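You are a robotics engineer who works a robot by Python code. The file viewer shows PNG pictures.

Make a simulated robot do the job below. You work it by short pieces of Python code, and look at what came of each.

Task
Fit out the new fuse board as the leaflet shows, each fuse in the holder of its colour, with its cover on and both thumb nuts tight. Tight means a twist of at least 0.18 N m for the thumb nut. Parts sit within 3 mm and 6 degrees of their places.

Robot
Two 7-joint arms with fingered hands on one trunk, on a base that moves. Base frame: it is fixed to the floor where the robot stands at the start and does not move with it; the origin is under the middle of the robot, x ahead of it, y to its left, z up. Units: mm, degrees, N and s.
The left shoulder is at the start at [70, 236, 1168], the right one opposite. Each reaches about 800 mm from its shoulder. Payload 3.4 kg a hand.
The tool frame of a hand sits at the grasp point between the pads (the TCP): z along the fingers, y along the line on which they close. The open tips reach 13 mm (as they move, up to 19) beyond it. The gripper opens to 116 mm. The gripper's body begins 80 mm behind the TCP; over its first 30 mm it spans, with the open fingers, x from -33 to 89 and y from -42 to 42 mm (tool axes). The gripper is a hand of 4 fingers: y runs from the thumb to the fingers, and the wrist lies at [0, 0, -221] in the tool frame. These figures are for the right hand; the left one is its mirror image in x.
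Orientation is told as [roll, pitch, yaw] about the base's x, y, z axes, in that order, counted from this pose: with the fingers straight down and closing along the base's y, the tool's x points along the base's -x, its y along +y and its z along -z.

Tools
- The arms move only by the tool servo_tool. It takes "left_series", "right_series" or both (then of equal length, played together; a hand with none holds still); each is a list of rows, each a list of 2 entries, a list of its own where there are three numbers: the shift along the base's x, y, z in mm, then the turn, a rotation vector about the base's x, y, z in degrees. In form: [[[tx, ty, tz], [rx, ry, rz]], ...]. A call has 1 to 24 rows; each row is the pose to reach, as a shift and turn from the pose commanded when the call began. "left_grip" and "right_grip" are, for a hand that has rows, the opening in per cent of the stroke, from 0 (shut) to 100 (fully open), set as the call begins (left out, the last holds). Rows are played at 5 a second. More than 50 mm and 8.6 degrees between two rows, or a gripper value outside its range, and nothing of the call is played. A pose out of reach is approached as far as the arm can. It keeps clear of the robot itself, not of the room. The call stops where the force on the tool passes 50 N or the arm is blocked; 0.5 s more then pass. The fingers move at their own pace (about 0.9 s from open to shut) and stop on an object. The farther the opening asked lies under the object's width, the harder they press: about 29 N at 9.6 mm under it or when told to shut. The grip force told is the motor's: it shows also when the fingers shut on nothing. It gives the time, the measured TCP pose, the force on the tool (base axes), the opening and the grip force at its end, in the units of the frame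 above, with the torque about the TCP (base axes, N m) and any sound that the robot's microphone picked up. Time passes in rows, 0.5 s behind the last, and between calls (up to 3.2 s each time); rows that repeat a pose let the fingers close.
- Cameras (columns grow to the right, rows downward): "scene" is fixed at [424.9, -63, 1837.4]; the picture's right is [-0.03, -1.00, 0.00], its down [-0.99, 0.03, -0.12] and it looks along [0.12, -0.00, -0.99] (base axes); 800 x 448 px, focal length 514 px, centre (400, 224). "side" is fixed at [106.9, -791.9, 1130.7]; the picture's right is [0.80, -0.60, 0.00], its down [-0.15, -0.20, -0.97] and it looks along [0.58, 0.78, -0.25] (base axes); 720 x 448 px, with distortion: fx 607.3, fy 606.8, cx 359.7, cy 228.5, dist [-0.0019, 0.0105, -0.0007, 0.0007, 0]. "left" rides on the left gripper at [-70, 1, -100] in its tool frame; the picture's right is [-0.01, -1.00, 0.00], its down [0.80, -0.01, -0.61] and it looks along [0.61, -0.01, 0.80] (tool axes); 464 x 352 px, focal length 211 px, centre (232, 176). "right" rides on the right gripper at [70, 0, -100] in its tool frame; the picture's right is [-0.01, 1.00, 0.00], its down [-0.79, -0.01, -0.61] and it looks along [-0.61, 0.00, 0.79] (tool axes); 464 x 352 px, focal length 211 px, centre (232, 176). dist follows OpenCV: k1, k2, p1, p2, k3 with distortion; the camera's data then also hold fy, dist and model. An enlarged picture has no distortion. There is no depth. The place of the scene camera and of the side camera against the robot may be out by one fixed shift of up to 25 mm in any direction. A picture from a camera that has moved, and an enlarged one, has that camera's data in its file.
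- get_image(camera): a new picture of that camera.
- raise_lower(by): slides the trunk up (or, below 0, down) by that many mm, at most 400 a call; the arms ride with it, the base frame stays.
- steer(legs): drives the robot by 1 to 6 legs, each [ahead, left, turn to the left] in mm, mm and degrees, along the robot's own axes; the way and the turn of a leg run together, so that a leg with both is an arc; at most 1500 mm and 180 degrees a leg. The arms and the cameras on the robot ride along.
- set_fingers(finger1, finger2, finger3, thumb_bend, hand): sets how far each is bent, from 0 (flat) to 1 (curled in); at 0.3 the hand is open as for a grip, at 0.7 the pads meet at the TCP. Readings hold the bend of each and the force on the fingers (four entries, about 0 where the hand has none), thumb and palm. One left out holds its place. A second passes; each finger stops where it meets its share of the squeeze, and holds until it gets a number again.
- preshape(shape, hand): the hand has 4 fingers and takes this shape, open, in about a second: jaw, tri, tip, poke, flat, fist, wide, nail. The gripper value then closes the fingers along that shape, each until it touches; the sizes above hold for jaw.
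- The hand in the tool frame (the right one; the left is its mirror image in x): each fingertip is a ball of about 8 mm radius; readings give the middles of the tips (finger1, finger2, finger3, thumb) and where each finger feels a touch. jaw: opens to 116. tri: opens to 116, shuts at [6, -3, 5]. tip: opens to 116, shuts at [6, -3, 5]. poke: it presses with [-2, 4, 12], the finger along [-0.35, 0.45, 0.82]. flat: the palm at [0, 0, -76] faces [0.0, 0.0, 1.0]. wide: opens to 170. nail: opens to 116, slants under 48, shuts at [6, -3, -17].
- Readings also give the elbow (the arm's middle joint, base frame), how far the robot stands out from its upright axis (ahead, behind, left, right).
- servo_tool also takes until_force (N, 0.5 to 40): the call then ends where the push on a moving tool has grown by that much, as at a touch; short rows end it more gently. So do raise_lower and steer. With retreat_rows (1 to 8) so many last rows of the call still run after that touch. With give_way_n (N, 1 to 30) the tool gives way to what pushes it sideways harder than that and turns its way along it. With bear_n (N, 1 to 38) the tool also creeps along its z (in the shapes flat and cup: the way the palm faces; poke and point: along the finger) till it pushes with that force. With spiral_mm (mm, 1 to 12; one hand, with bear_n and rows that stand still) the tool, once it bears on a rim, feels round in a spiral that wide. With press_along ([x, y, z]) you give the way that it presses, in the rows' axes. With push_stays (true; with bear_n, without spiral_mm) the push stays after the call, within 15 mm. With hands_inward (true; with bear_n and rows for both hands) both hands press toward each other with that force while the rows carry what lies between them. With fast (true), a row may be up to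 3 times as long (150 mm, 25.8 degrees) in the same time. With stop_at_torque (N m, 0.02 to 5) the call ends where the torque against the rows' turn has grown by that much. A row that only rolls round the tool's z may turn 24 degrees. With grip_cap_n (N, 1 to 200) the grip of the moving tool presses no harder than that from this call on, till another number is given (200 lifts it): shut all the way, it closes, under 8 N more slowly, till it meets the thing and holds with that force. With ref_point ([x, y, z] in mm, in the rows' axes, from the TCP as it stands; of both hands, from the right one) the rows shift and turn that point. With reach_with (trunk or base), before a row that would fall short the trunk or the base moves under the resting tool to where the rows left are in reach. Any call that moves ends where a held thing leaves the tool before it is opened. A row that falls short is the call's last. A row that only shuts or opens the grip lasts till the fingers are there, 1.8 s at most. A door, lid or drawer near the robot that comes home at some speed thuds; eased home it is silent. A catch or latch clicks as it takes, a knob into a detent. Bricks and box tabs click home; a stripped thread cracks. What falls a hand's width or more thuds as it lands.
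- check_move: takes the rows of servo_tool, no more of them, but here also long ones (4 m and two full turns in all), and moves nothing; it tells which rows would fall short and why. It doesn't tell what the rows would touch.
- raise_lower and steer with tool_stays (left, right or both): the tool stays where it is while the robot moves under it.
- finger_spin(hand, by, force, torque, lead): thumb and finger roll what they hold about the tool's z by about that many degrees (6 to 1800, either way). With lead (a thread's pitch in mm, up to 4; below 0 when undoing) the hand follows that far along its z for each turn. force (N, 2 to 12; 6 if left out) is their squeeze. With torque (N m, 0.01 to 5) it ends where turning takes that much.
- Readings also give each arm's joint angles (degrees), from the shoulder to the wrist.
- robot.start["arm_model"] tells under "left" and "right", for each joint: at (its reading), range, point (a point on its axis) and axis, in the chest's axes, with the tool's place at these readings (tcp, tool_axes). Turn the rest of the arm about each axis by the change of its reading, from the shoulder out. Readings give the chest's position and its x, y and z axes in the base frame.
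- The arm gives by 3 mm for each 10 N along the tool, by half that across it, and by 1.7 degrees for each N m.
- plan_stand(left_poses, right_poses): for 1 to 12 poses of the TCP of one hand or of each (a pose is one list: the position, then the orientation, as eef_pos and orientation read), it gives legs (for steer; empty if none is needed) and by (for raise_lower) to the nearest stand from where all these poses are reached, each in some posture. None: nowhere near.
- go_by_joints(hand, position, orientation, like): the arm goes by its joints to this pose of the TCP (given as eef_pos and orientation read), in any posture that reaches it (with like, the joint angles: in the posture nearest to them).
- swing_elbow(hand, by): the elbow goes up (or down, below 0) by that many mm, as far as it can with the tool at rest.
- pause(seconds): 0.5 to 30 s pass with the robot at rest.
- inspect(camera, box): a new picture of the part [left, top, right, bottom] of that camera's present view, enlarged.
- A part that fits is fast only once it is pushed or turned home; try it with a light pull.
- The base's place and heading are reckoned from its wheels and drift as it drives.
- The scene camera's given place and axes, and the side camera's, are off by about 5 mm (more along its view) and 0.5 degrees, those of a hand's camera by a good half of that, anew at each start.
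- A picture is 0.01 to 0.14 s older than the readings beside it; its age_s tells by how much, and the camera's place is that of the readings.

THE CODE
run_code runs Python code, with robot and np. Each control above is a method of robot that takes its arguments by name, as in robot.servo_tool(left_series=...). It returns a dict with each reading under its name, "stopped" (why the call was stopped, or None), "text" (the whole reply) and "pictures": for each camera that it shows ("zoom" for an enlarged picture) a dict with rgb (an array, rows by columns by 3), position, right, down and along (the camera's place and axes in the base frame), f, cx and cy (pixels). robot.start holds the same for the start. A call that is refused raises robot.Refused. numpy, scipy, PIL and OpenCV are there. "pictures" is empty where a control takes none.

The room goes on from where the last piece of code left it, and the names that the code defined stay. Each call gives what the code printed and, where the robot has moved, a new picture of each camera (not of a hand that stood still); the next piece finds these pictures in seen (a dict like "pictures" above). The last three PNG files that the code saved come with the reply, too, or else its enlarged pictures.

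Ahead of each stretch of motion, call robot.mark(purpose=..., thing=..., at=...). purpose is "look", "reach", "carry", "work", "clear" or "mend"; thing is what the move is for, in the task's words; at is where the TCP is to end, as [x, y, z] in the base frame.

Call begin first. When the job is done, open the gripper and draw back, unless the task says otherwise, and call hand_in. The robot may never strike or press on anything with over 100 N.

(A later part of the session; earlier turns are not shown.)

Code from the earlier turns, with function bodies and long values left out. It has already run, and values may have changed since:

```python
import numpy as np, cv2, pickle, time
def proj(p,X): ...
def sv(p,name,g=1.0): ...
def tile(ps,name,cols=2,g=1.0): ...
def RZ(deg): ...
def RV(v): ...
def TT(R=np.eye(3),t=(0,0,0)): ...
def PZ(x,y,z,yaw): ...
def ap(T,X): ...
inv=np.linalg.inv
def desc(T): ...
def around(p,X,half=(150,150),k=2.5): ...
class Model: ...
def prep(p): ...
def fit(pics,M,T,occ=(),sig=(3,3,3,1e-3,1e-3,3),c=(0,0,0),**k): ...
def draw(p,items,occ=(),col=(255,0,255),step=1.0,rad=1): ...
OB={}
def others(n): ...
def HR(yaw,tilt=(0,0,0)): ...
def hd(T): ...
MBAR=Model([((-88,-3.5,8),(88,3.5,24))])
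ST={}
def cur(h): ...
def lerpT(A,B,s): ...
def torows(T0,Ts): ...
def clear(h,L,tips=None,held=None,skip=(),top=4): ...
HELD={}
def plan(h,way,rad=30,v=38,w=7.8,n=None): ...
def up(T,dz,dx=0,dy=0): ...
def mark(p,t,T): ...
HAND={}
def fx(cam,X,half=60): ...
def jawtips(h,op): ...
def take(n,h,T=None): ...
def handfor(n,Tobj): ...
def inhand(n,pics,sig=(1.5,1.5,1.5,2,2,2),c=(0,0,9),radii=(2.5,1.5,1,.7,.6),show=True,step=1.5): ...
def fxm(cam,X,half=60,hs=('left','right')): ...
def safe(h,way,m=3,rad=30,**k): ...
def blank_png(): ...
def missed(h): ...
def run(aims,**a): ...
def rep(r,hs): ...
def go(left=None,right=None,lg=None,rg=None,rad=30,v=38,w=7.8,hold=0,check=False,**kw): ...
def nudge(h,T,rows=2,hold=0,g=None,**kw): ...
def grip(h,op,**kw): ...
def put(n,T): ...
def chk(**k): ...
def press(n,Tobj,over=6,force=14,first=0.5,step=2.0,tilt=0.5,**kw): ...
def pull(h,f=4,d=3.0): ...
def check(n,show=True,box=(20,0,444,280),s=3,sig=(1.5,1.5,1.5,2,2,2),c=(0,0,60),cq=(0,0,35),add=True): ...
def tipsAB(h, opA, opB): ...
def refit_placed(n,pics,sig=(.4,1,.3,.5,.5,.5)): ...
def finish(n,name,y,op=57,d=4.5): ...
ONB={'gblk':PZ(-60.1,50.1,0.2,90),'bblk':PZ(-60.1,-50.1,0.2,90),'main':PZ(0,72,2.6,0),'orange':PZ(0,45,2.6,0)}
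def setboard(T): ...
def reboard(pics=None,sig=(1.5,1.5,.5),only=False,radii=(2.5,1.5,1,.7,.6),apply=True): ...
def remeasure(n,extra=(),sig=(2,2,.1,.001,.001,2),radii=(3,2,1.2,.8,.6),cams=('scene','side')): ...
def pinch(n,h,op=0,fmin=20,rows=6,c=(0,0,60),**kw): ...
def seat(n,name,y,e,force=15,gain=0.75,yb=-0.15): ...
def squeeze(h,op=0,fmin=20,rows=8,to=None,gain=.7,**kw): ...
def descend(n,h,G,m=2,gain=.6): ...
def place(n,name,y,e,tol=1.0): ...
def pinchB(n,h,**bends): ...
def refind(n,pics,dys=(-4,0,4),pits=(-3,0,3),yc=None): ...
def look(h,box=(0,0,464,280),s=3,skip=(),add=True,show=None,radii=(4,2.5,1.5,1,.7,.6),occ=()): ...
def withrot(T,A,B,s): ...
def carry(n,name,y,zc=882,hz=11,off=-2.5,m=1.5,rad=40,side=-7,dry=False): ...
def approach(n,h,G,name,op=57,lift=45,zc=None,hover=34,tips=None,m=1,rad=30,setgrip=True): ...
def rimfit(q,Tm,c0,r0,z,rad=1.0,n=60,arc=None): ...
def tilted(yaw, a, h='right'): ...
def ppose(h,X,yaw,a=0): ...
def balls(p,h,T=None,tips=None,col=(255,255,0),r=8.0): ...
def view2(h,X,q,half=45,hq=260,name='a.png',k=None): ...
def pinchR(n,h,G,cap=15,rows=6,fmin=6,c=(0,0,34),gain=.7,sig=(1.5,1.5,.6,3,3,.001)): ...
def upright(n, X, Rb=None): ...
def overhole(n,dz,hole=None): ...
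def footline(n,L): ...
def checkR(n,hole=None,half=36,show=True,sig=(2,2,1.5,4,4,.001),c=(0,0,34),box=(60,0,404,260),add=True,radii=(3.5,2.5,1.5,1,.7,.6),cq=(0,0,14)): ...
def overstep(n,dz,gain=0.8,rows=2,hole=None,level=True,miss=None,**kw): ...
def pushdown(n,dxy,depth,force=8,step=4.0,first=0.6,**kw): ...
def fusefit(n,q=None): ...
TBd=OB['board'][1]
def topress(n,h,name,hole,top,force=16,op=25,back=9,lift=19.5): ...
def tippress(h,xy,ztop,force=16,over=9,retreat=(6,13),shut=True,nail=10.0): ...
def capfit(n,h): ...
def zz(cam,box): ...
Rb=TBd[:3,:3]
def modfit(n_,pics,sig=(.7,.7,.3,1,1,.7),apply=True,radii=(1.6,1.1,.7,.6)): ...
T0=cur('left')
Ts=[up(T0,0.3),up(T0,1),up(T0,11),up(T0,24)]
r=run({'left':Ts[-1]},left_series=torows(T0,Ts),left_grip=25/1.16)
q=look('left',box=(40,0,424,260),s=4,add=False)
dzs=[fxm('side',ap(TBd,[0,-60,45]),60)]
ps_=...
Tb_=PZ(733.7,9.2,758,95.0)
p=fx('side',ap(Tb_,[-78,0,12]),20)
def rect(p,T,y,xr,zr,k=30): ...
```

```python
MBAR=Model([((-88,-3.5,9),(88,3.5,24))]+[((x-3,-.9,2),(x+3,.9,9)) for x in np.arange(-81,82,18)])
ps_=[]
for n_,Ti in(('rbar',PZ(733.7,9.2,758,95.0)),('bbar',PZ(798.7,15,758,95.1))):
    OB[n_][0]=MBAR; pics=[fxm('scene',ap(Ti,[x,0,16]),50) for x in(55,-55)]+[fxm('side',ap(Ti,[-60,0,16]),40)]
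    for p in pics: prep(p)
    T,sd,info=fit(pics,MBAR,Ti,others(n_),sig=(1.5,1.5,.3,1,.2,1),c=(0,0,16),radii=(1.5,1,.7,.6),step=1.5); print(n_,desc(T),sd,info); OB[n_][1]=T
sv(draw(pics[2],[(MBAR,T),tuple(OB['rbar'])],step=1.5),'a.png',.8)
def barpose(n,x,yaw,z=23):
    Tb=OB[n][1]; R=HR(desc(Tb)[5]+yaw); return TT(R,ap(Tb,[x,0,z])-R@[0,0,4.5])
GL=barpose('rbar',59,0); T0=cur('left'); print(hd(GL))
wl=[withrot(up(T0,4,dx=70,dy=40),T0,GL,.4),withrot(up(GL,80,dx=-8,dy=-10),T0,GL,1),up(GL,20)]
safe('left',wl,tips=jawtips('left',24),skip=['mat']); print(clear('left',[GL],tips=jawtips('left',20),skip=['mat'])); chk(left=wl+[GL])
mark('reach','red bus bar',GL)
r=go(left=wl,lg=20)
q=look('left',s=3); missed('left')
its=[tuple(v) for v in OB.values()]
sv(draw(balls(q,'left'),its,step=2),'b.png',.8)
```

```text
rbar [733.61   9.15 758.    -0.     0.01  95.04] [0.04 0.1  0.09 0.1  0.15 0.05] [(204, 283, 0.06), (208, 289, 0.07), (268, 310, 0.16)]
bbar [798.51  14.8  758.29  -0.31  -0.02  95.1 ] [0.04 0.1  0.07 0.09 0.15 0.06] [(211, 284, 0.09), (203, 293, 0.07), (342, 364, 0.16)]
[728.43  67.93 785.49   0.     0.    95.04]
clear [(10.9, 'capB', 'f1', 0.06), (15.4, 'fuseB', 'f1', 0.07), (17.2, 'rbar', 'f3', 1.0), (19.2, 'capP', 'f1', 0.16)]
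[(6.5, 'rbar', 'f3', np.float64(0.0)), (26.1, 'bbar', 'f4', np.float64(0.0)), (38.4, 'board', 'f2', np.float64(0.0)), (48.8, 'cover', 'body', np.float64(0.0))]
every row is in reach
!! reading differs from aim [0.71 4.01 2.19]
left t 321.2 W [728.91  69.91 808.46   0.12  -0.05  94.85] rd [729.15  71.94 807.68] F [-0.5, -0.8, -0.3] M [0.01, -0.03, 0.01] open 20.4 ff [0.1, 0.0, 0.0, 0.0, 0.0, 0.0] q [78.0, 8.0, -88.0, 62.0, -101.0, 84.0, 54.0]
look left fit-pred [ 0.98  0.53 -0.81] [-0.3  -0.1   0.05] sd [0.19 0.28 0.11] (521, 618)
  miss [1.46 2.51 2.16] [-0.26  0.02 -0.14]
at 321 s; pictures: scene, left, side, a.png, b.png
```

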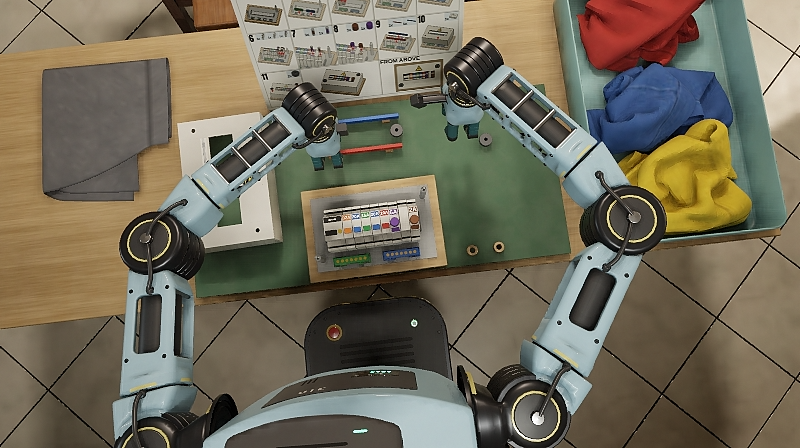

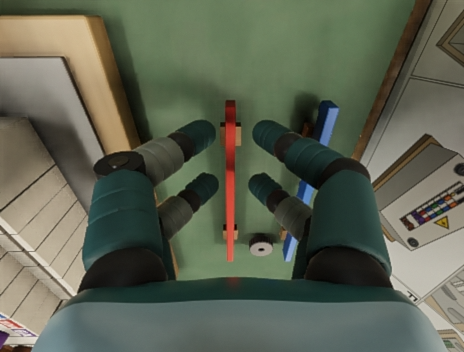

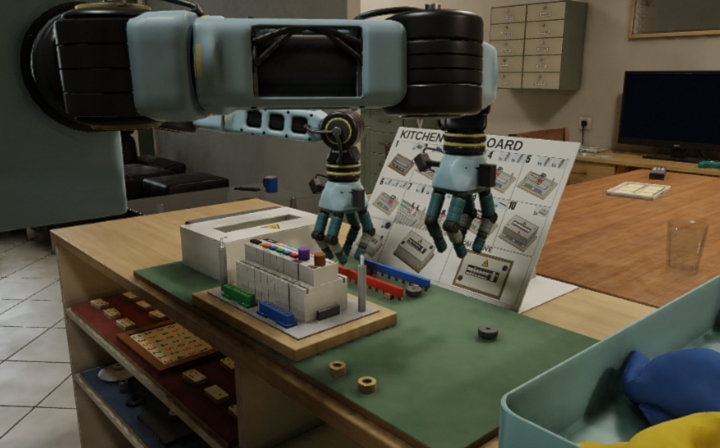

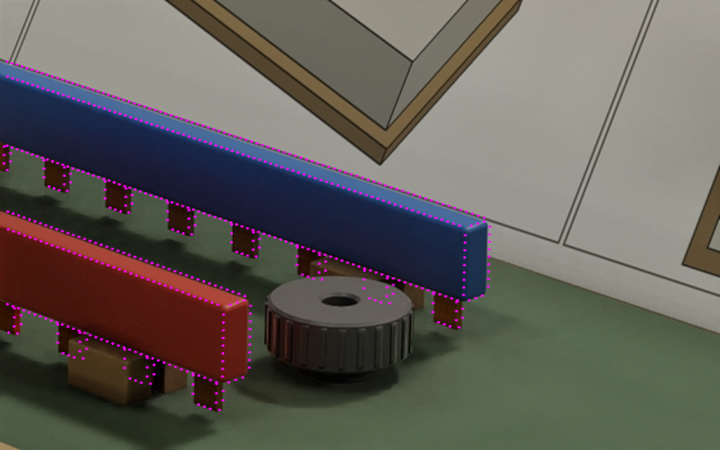

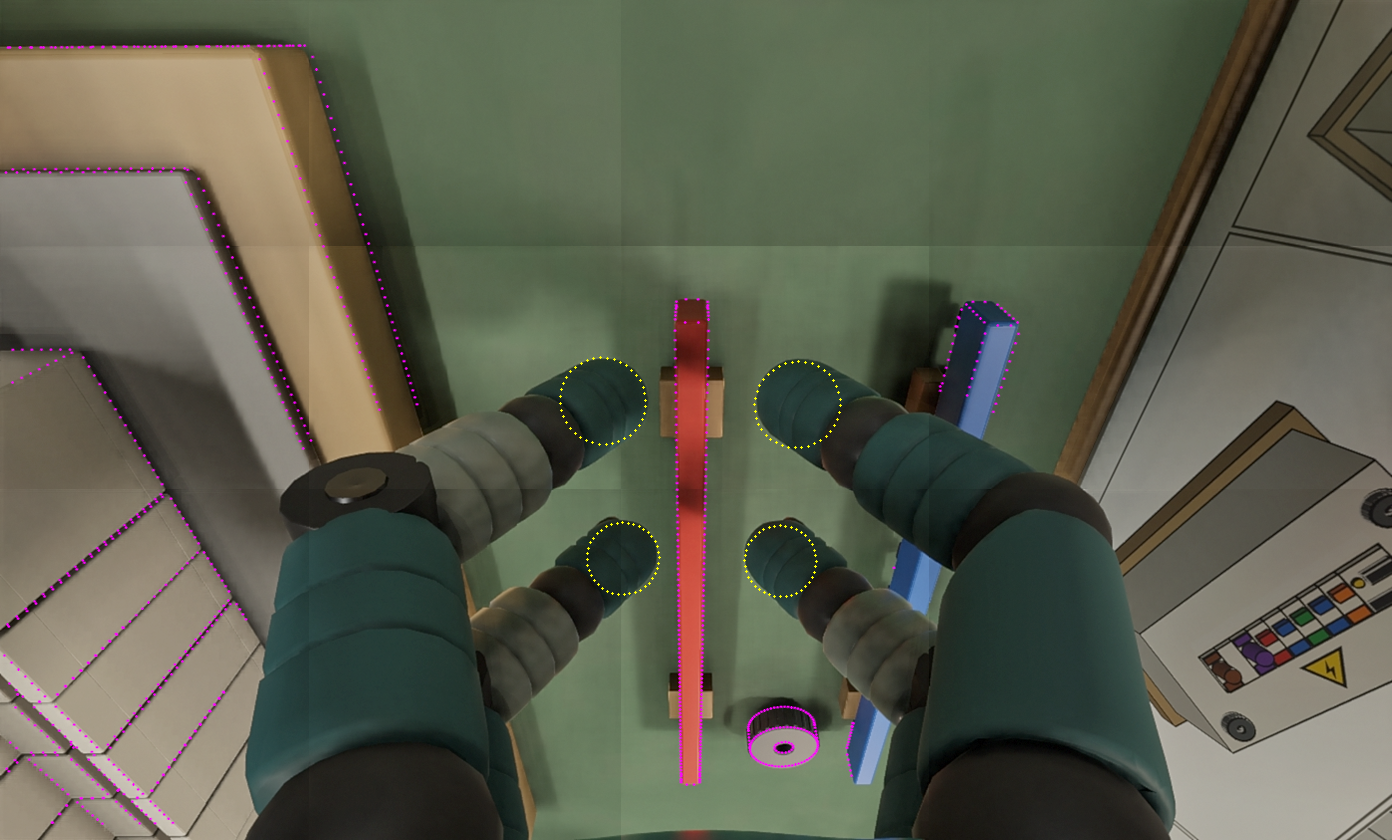

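```python
pics=reboard(apply=True); TBd=OB['board'][1]; Rb=TBd[:3,:3]; print(desc(TBd))
MODS=['main','orange','blue1','green','blue2','red','hP','blank','hB']
for n_ in MODS: modfit(n_,pics,sig=(.4,.4,.2,.6,.4,.4),radii=(1.2,.9,.7,.6),apply=n_ not in('hP','blank','hB'))
tp=descend('rbar','left',GL,m=1,gain=.6)
blank_png()
```

```text
board shift [-0.05 -0.03 -0.03] [0.01 0.02 0.01] 6329 8900
[567.48 -13.57 781.34  -0.    -0.     5.67]
main    [ 0.15 71.86  2.87 -0.32 -0.1   0.25] nose@72 x [-22.48  22.52] y [54.5 90. ] groove 0.06 [(374, 546), (135, 231), (319, 368), (34, 35)]
orange  [ 0.13 44.59  2.84 -0.41 -0.07  0.19] nose@72 x [-22.45  22.55] y [36.34 53.84] groove 0.07 [(218, 388), (221, 388), (242, 282), (117, 120)]
blue1   [ 0.07 27.11  2.81  0.   -0.01  0.73] nose@72 x [-22.43  22.56] y [18.36 35.86] groove 0.07 [(224, 416), (223, 416), (269, 299), (183, 184)]
green   [ 0.12  8.87  2.83 -0.18 -0.09 -0.21] nose@72 x [-22.49  22.51] y [ 0.34 17.84] groove 0.05 [(229, 398), (227, 398), (245, 275), (172, 173)]
blue2   [ 0.02 -9.13  2.79 -0.08  0.05  0.81] nose@72 x [-22.41  22.58] y [-17.77  -0.27] groove 0.07 [(220, 455), (223, 455), (213, 248), (176, 177)]
red     [  0.13 -27.22   2.87   0.03  -0.1    0.27] nose@72 x [-22.49  22.51] y [-36.01 -18.51] groove 0.05 [(237, 444), (246, 444), (171, 190), (143, 146)]
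hP      [ -0.46 -45.09   2.77  -0.51  -0.17  -0.03] nose@72 x [-23.17  21.83] y [-53.22 -35.73] groove -0.61 [(183, 407), (180, 407), (177, 208), (170, 208)]
blank   [  0.81 -62.91   2.87   0.77  -0.37   0.15] nose@72 x [-22.13  22.87] y [-72.59 -55.09] groove 0.5 [(194, 348), (256, 503), (171, 172), (173, 175)]
hB      [  0.11 -80.66   3.07   0.95  -0.77   0.03] nose@72 x [-23.31  21.68] y [-90.55 -73.05] groove -0.54 [(2, 15), (222, 403), (230, 251), (381, 428)]
clear [(4.7, 'rbar', 'f2', 1.0), (25.9, 'bbar', 'f3', 1.0), (39.6, 'board', 'f1', 1.0), (48.6, 'cover', 'body', 1.0)]
left t 322.2 W [729.02  68.93 786.35   0.     0.    95.04] rd [727.75  68.23 784.68] F [-1.1, 0.3, 0.2] M [0.0, 0.02, -0.02] open 20.4 ff [0.1, 0.0, 0.0, 0.1, 0.1, 0.0] q [75.0, 7.0, -90.0, 60.0, -102.0, 81.0, 54.0]
look left fit-pred [ 2.24 -1.57 -1.24] [-0.03  0.15  0.02] sd [0.2  0.26 0.12] (364, 426)
  miss [-0.64  0.32 -1.49] [-0.04  0.14 -0.16]
[[ 78.33  18.97  21.25]
 [ 40.72  17.47  22.46]
 [ 39.73 -17.73  21.87]
 [ 77.93 -17.63  21.45]]
at 322 s; pictures: scene, left, side, z.png
```

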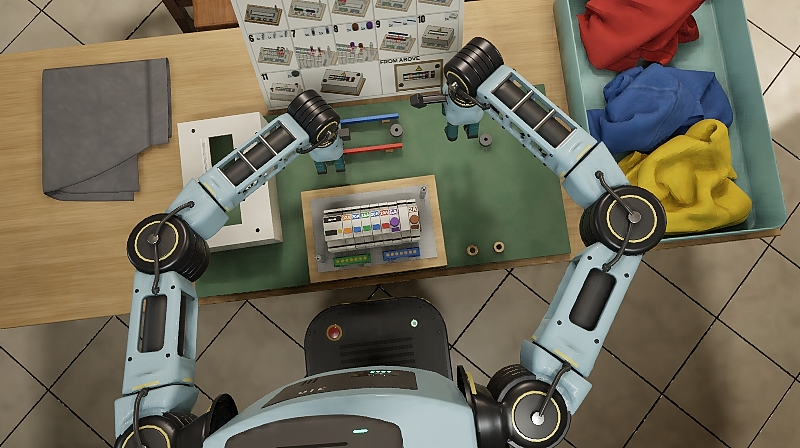

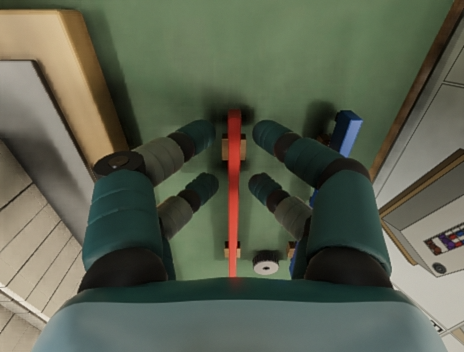

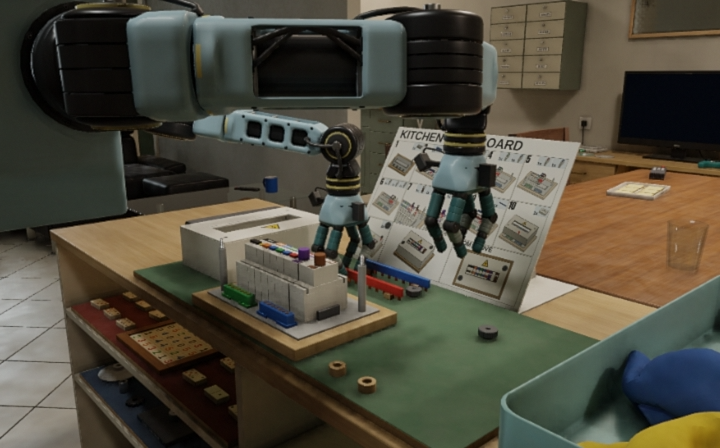

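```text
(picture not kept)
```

```python
T0=cur('left')
r=squeeze('left',0,3,6,to=up(T0,1.0,dx=0.4),gain=1.0,grip_cap_n=16)
q=look('left',skip=['rbar'],add=False); take('rbar','left')
def barpics(n,cams=('side','scene')):
    T=cur(HAND[n])@HELD[n] if n in HELD else OB[n][1]
    ps=[fxm(c,ap(T,[x,0,14]),50) for c in cams for x in(50,-50)]
    for p in ps: prep(p)
    return ps
ps_=barpics('rbar')
T=inhand('rbar',[q]+ps_,sig=(1,1.5,1.5,3,1.5,1),c=(59,0,22),radii=(2.5,1.5,1,.7,.6)); print(desc(T),ap(inv(HELD['rbar']),ST['left_tips']))
its=[tuple(v) for v in OB.values()]
tile([draw(around(q,ap(T,[40,0,24]),(260,330),1.2),its,step=2),draw(ps_[1],its,step=2)],'a.png',g=.8)
```

```text
left t 324.4 W [728.19  68.26 784.99   0.14   0.03  94.88] rd [727.55  67.73 785.88] F [0.41, -0.11, -0.04] M [0.02, -0.02, -0.07] open 3.6 ff [14.7, 13.8, 13.8, 0.1, 16.3, 0.0] q [76.0, 7.0, -90.0, 61.0, -102.0, 81.0, 54.0]
[[-19.0, 9.5, 4.5], [18.6, 9.1, 3.7], [19.4, -8.2, 4.5], [-18.7, -7.6, 4.6]] [[-19.0, 5.0, 3.4], [19.1, 4.1, 4.4], [19.6, -3.4, 3.8], [-18.7, -2.8, 5.1]]
look left fit-pred [ 0.82 -0.   -0.68] [-0.08  0.13 -0.06] sd [0.28 0.27 0.12] (250, 311)
inhand rbar moved [-1.24 -0.04  0.87] [ 0.3  -2.36  0.44] sd [0.06 0.11 0.13 0.08 0.2  0.04] [(258, 263, 0.08), (207, 241, 0.18), (242, 300, 0.19), (112, 166, 0.05), (167, 245, 0.05)] 
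  on board [167.69   6.31 -22.54  -2.38  -0.07  89.81]
[733.73   9.27 758.81  -2.38  -0.07  95.48] [[77.62  8.6  22.04]
 [40.02  8.6  22.89]
 [39.01 -8.64 21.36]
 [77.12 -8.48 21.22]]
at 324 s; pictures: scene, left, side, a.png
```

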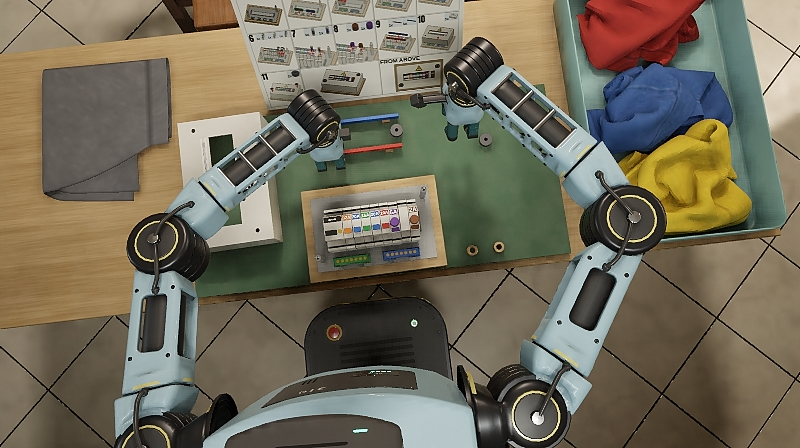

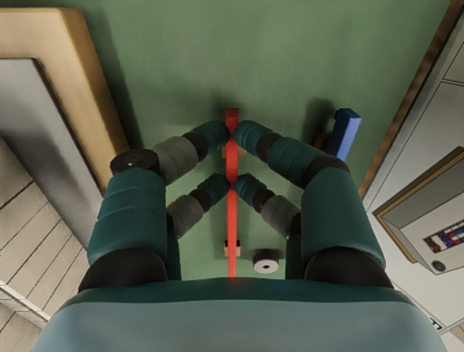

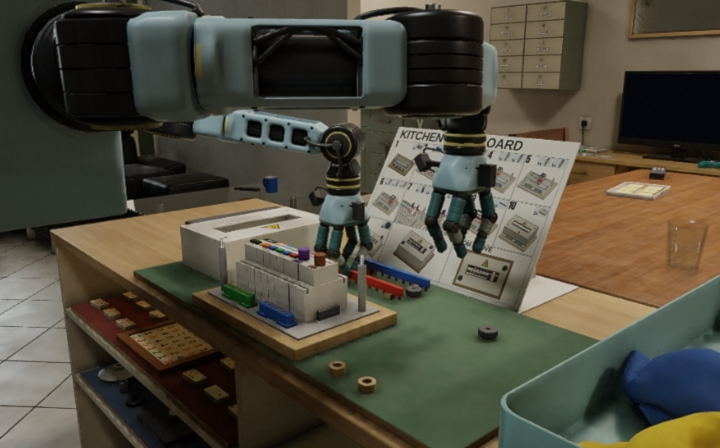

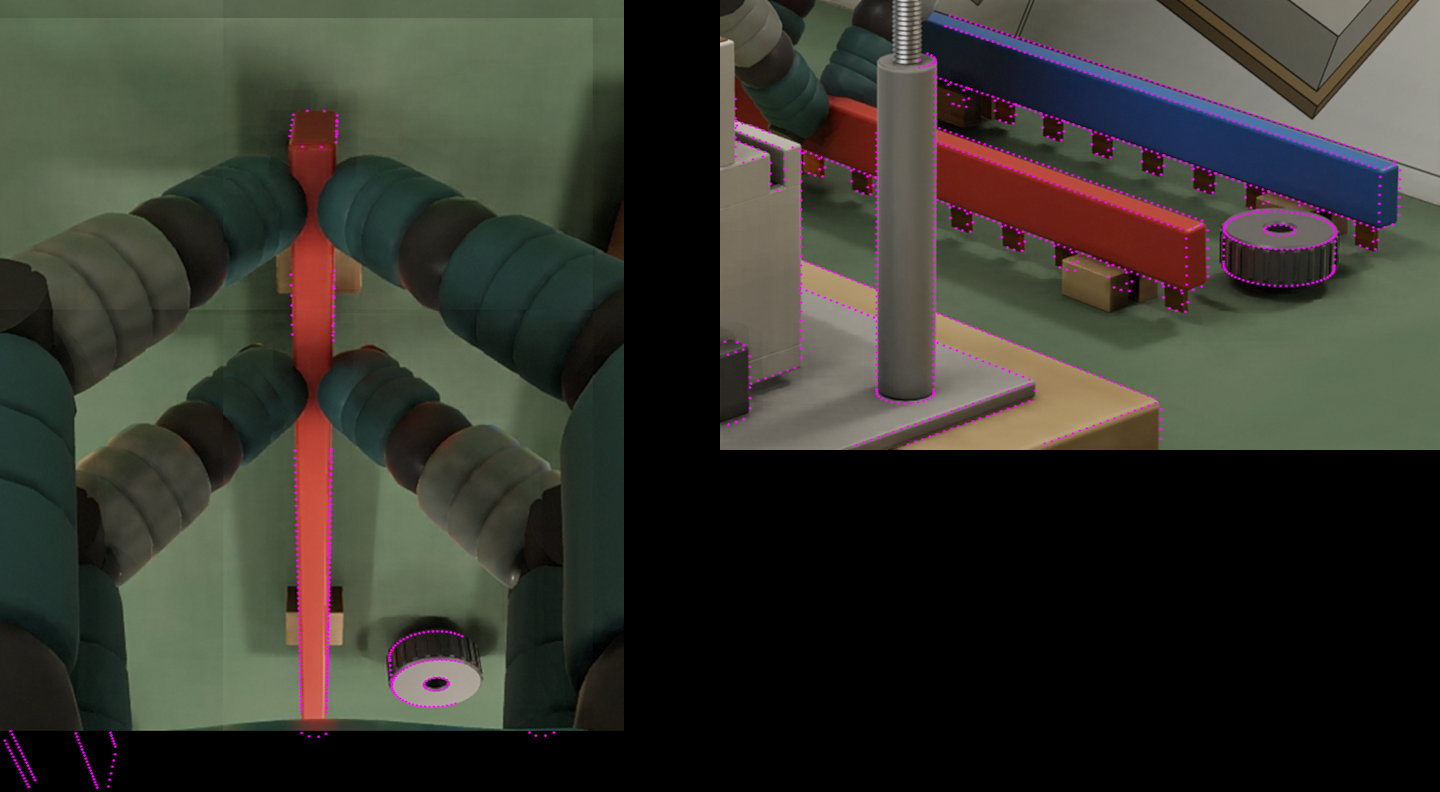

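```python
def barT(xg,th,dz=0.8,low=-1,dy=0.0,dx=0.0,yaw=0.0):
    # bar over the groove at board x=xg; the end at board y=low*88 is the low one, dz over the shoulder
    R=RV([0,0,yaw])@RV([-low*th,0,0])@RZ(90)[:3,:3]; c=np.array([low*88,0,9.]); X=np.array([xg+dx,low*88+dy,51.35+dz])
    return OB['board'][1]@TT(R,X-R@c)
def barrep(n,xg):
    Tb=inv(OB['board'][1])@OB[n][1]; tips=ap(Tb,[[x,0,2] for x in np.arange(-81,82,18)])
    print('teeth x-groove',np.round(tips[:,0]-xg,2)); print('teeth z-mouth',np.round(tips[:,2]-51.35,1)); 
    print('ends',np.round(ap(Tb,[[-88,0,9],[88,0,9]]),2).tolist(),'roll(top to +x)',np.round(np.degrees(np.arcsin(Tb[0,2])),2))
    if n in HELD: print('balls',np.round(ap(inv(OB['board'][1])@cur(HAND[n]),ST[HAND[n]+'_tips']),1).tolist())
    return Tb
T0=cur('left'); T1=handfor('rbar',barT(-33.7,10.8,dz=12.5,dx=-1.0)); Tl=handfor('rbar',barT(-35,0,dz=58))
wl=[up(T0,35),withrot(up(Tl,0,dx=135,dy=13),T0,Tl,.8),up(Tl,0,dx=5),lerpT(Tl,T1,.45),T1]
L=plan('left',wl,18)[1]; print(clear('left',L[len(L)//12:],held='rbar',skip=['mat','rbar']))
print(clear('left',[handfor('rbar',barT(-33.7,10.8))],skip=['mat','rbar']))
chk(left=wl,rad=18)
print(plan('left',wl,18,26)[3])
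```

```text
[(6.7, 'hB', 'held', np.float64(1.0)), (8.1, 'hP', 'held', np.float64(1.0)), (8.3, 'capB', 'held', np.float64(0.51)), (8.3, 'capP', 'held', np.float64(0.49))]
[(2.9, 'blue1', 'f3', np.float64(0.0)), (3.0, 'orange', 'f3', np.float64(0.0)), (3.3, 'toggles', 'f3', np.float64(0.0)), (9.8, 'main', 'f4', np.float64(0.0))]
every row is in reach
14
at 324 s; pictures: scene, side
```

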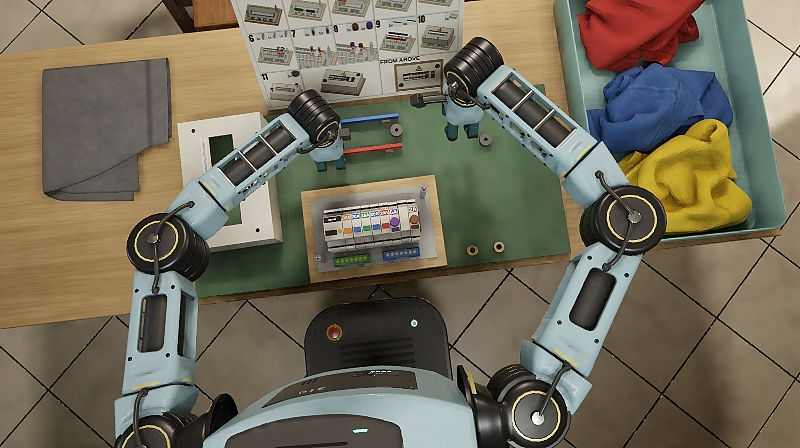

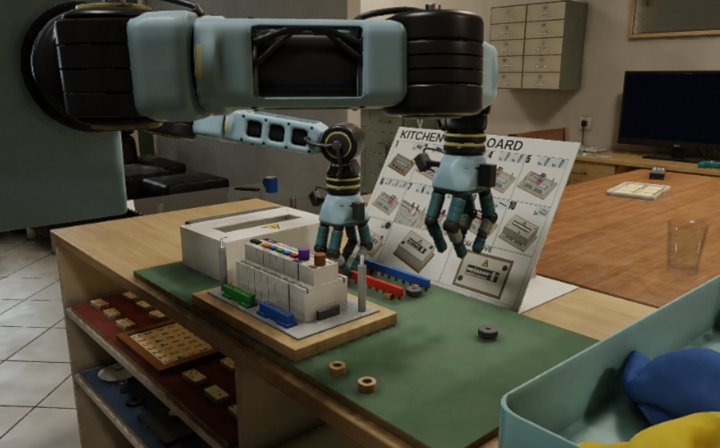

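```python
Tl=handfor('rbar',barT(-35.5,0,dz=66))
wl=[up(T0,35),withrot(up(Tl,0,dx=135,dy=13),T0,Tl,.8),up(Tl,0,dx=3),lerpT(Tl,T1,.45),T1]
mark('carry','red bus bar',handfor('rbar',barT(-33.7,10.8)))
r=go(left=wl,rad=18,v=25)
def barcheck(n,xg,show=True,sig=(1,1,1,2,1.5,1),radii=(2.5,1.5,1,.7,.6),extra=(),cams=('side','scene')):
    h=HAND[n]; q=look(h,box=(20,0,444,290),s=4,add=False); missed(h); ps_=barpics(n,cams)
    c=ap(inv(HELD[n]),[0,0,4.5])
    T=inhand(n,[q]+ps_+list(extra),sig=sig,c=tuple(c),radii=radii,show=False); print('pinch at',ap(inv(HELD[n]),[0,0,4.5])); Tb=barrep(n,xg)
    ST['q'],ST['ps']=q,ps_
    if show:
        its=[tuple(v) for k,v in OB.items()]
        a=draw(around(q,ap(cur(h),[0,0,10]),(330,480),1.0),its,step=2)
        b=draw(ps_[1],its,step=2); b=cv2.resize(b['rgb'] if isinstance(b,dict) else b,None,fx=1.3,fy=1.3)
        tile([b,a],'a.png',g=.8)
    else: blank_png()
    return Tb
Tb=barcheck('rbar',-33.7)
```

```text
!! reading differs from aim [-1.27  3.7   1.94]
left t 328.1 W [526.93  37.71 892.42   2.34 -10.91  95.23] rd [527.33  39.23 891.45] F [-1.0, 0.1, -0.5] M [0.05, 0.01, -0.01] open 3.6 ff [15.6, 13.6, 13.3, 0.0, 15.7, 0.0] q [86.0, 12.0, -90.0, 108.0, -91.0, 101.0, 96.0]
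look left fit-pred [ 0.3  -0.24 -1.49] [-0.11 -0.04  0.04] sd [0.1  0.17 0.08] (974, 1265)
  miss [-1.38  1.94  1.42] [ 0.12 -0.22  0.24]
pinch at [58.6  -0.63 22.18]
teeth x-groove [-1.31 -1.42 -1.53 -1.64 -1.75 -1.86 -1.97 -2.08 -2.19 -2.3 ]
teeth z-mouth [ 7.  10.5 14.  17.5 20.9 24.4 27.9 31.4 34.9 38.3]
ends [[-34.95, -85.67, 63.89], [-36.03, 87.0, 97.92]] roll(top to +x) 0.11
balls [[-44.6, 74.3, 109.1], [-44.4, 37.2, 102.8], [-27.1, 36.6, 101.2], [-27.5, 74.0, 108.3]]
at 328 s; pictures: scene, left, side, a.png
```

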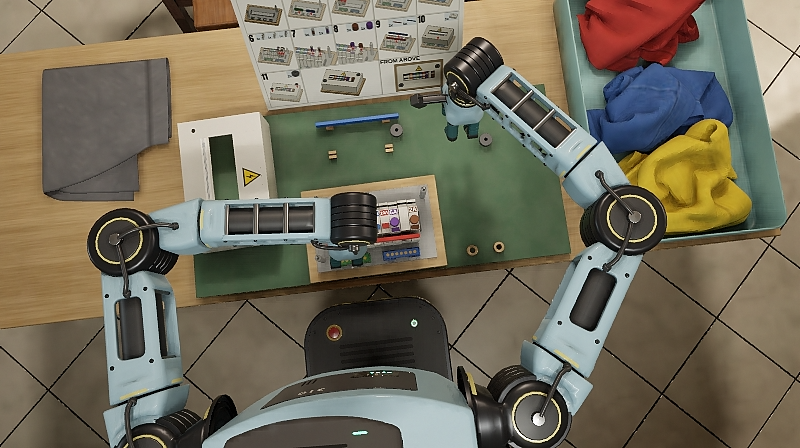

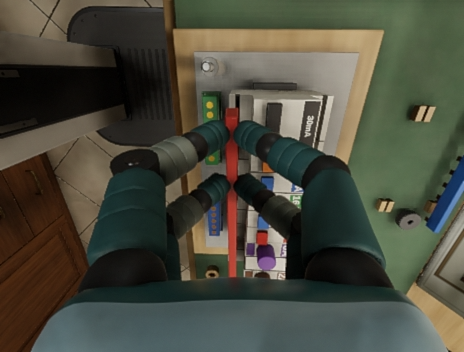

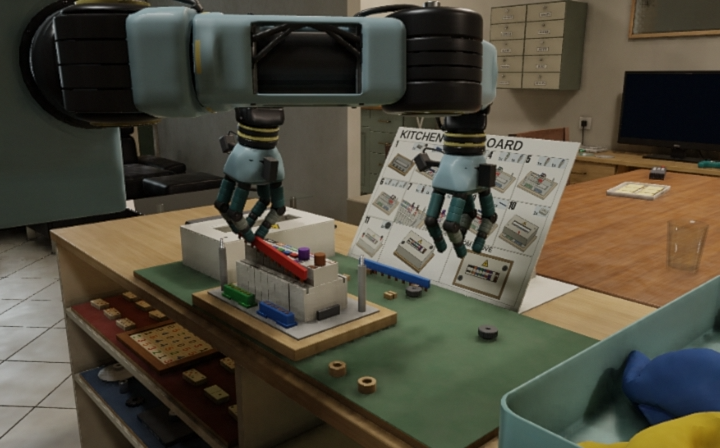

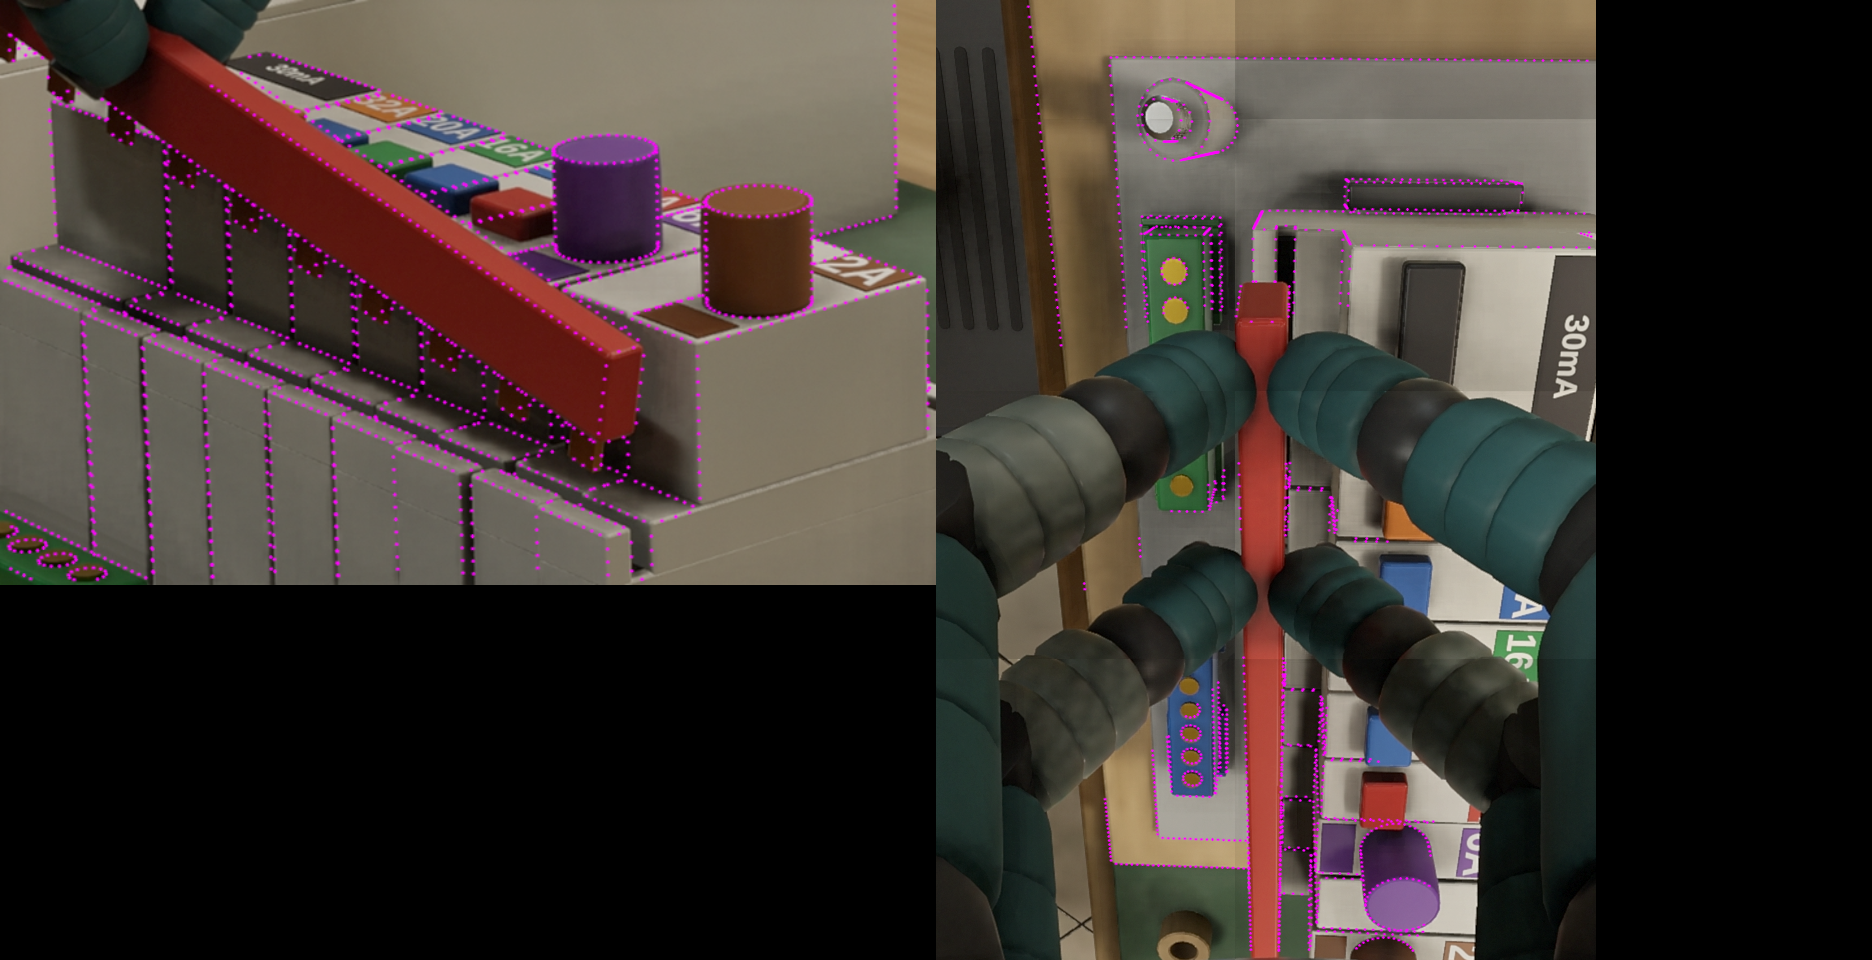

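```python
def barstep(n,Tobj,miss=None,g=.3,rows=2,**kw):
    h=HAND[n]; T1=handfor(n,Tobj)
    if miss is not None: T1=TT(t=miss*g)@T1
    return nudge(h,T1,rows,**kw)
miss=cur('left')[:3,3]-ST['aim'][:3,3]
r=barstep('rbar',barT(-33.75,10.8,dz=7.6),miss*[1,1,0.5])
Tb=barcheck('rbar',-33.7,sig=(.6,.6,.6,1,.7,.5),radii=(1.5,1,.7,.6))
```

```text
left t 328.8 W [529.07  36.21 885.34   2.27 -10.45  94.92] rd [529.04  34.83 885.35] F [0.2, 0.1, -0.5] M [0.03, -0.01, -0.04] open 3.6 ff [15.5, 13.6, 13.4, 0.0, 15.7, 0.1] q [85.0, 12.0, -91.0, 107.0, -92.0, 100.0, 95.0]
look left fit-pred [ 1.5  -0.34 -0.32] [-0.27 -0.12  0.03] sd [0.1  0.17 0.07] (977, 1259)
  miss [ 0.51 -1.19 -0.49] [-0.    0.16 -0.15]
pinch at [58.55 -0.68 22.2 ]
teeth x-groove [-0.51 -0.47 -0.42 -0.37 -0.33 -0.28 -0.23 -0.19 -0.14 -0.09]
teeth z-mouth [ 1.8  5.1  8.5 11.9 15.2 18.6 22.  25.4 28.7 32.1]
ends [[-34.21, -88.56, 58.66], [-33.75, 84.32, 91.64]] roll(top to +x) 0.22
balls [[-42.3, 71.7, 102.9], [-42.4, 34.6, 96.9], [-25.2, 33.8, 95.2], [-25.2, 71.3, 102.1]]
at 329 s; pictures: scene, left, side, a.png
```

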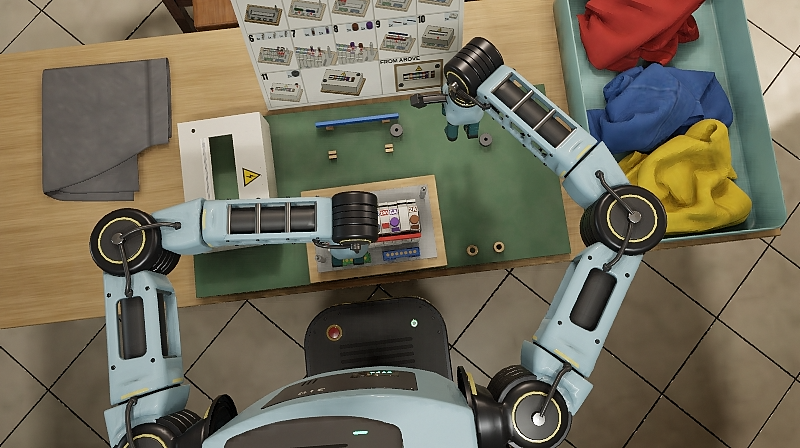

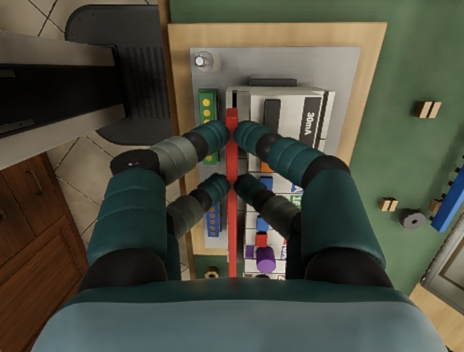

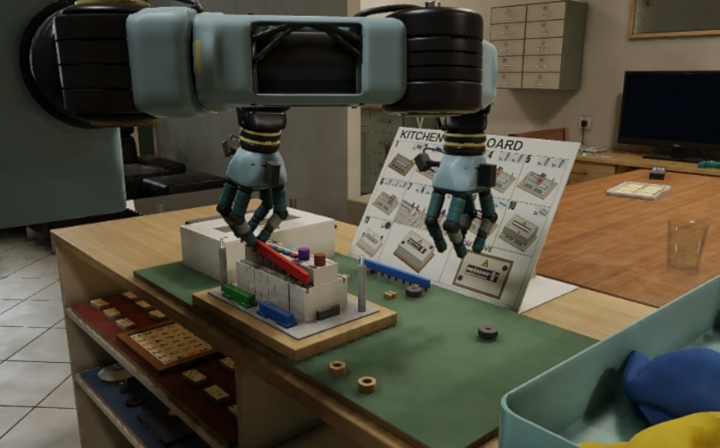

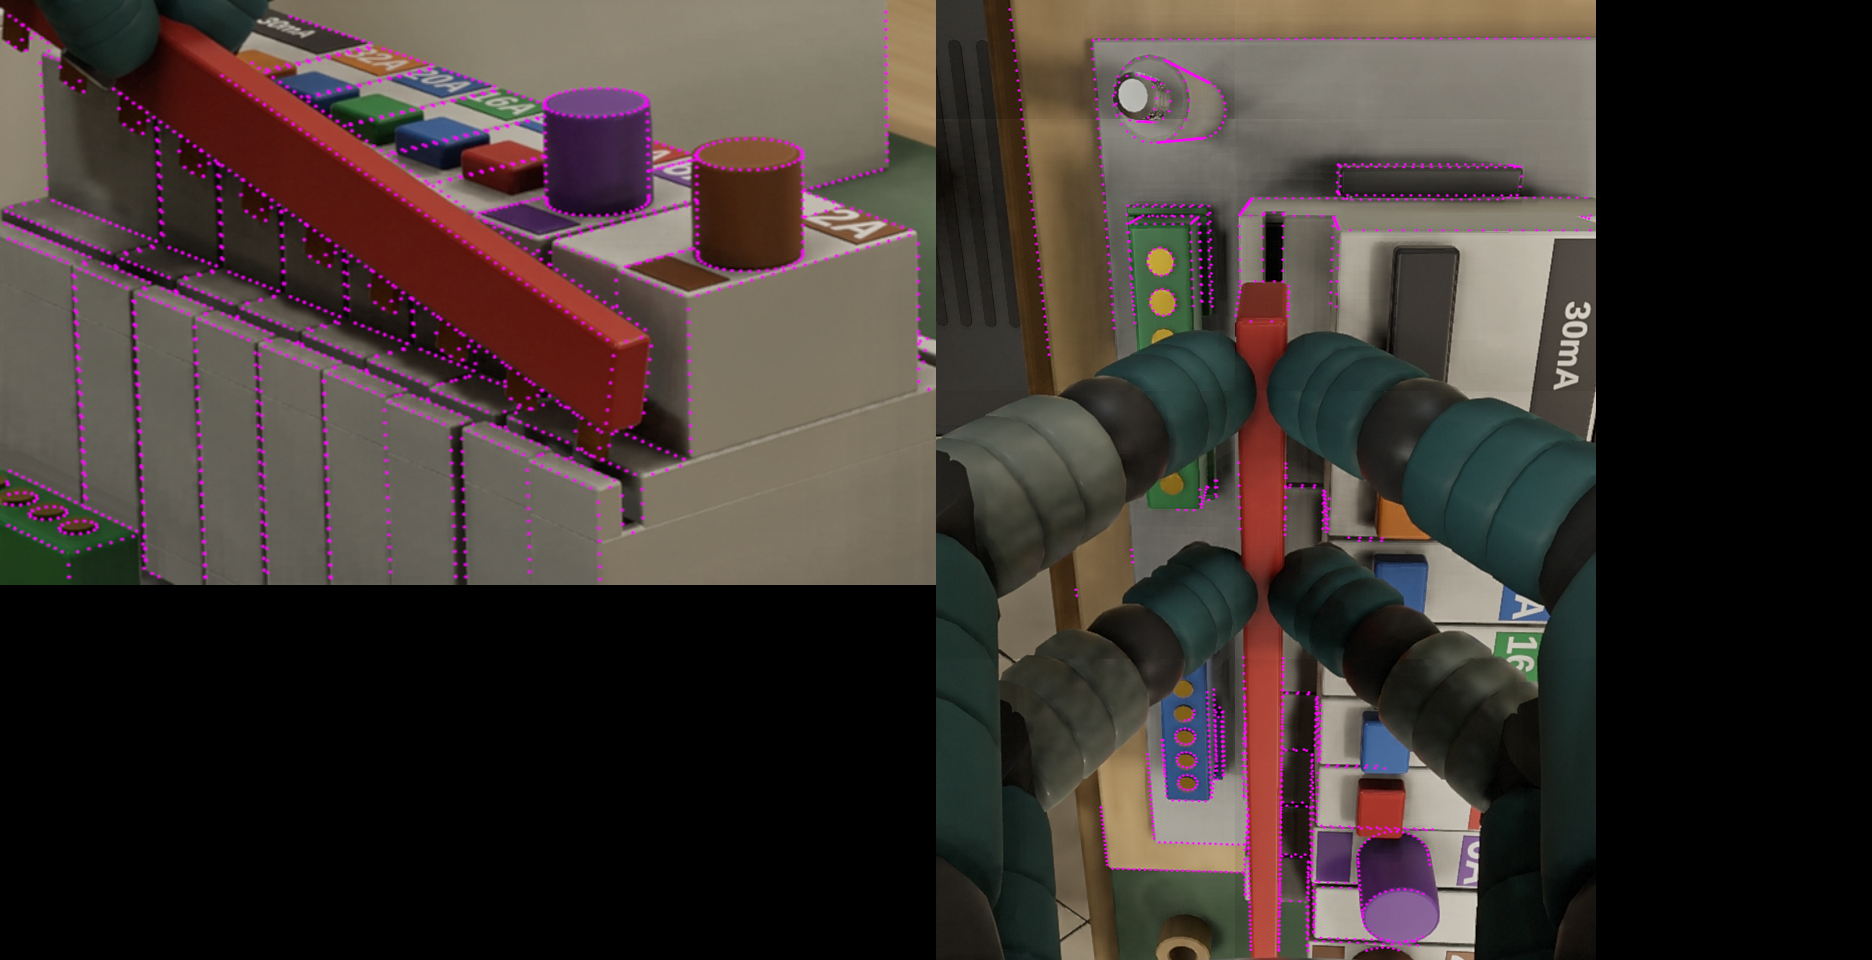

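```python
T0=cur('left'); Ta=handfor('rbar',barT(-33.75,10.8,dz=6.6,dy=-0.2)); Tz=handfor('rbar',barT(-33.75,10.8,dz=0.3,dy=-0.2))
Ts=[Ta,lerpT(Ta,Tz,.33),lerpT(Ta,Tz,.66),Tz]; ST['aim']=Tz
mark('work','red bus bar',Tz)
r=run({'left':Tz},left_series=torows(T0,Ts),until_force=3)
Tb=barcheck('rbar',-33.7,sig=(.6,.6,.6,1,.7,.5),radii=(1.5,1,.7,.6))
```

```text
left t 330.8 W [529.55  35.38 877.84   2.17 -10.47  94.9 ] rd [530.84  36.13 878.55] F [-1.3, -0.6, 0.9] M [-0.16, -0.01, -0.03] open 3.7 ff [14.8, 14.9, 13.1, 0.0, 16.1, 0.0] q [85.0, 12.0, -91.0, 107.0, -92.0, 99.0, 95.0]
look left fit-pred [ 0.59  0.11 -1.06] [-0.15  0.01 -0.03] sd [0.11 0.16 0.08] (909, 1189)
  miss [0.16 0.42 0.44] [-0.2   0.29  0.15]
pinch at [58.53 -0.6  22.12]
teeth x-groove [-0.82 -0.72 -0.61 -0.5  -0.4  -0.29 -0.19 -0.08  0.03  0.13]
teeth z-mouth [-1.3  1.6  4.5  7.5 10.4 13.3 16.2 19.1 22.  25. ]
ends [[-34.49, -88.79, 55.82], [-33.46, 84.88, 84.35]] roll(top to +x) 0.58
balls [[-42.2, 72.4, 96.3], [-42.2, 35.3, 90.4], [-24.9, 34.5, 88.7], [-24.9, 72.5, 96.1]]
at 331 s; pictures: scene, left, side, a.png
```

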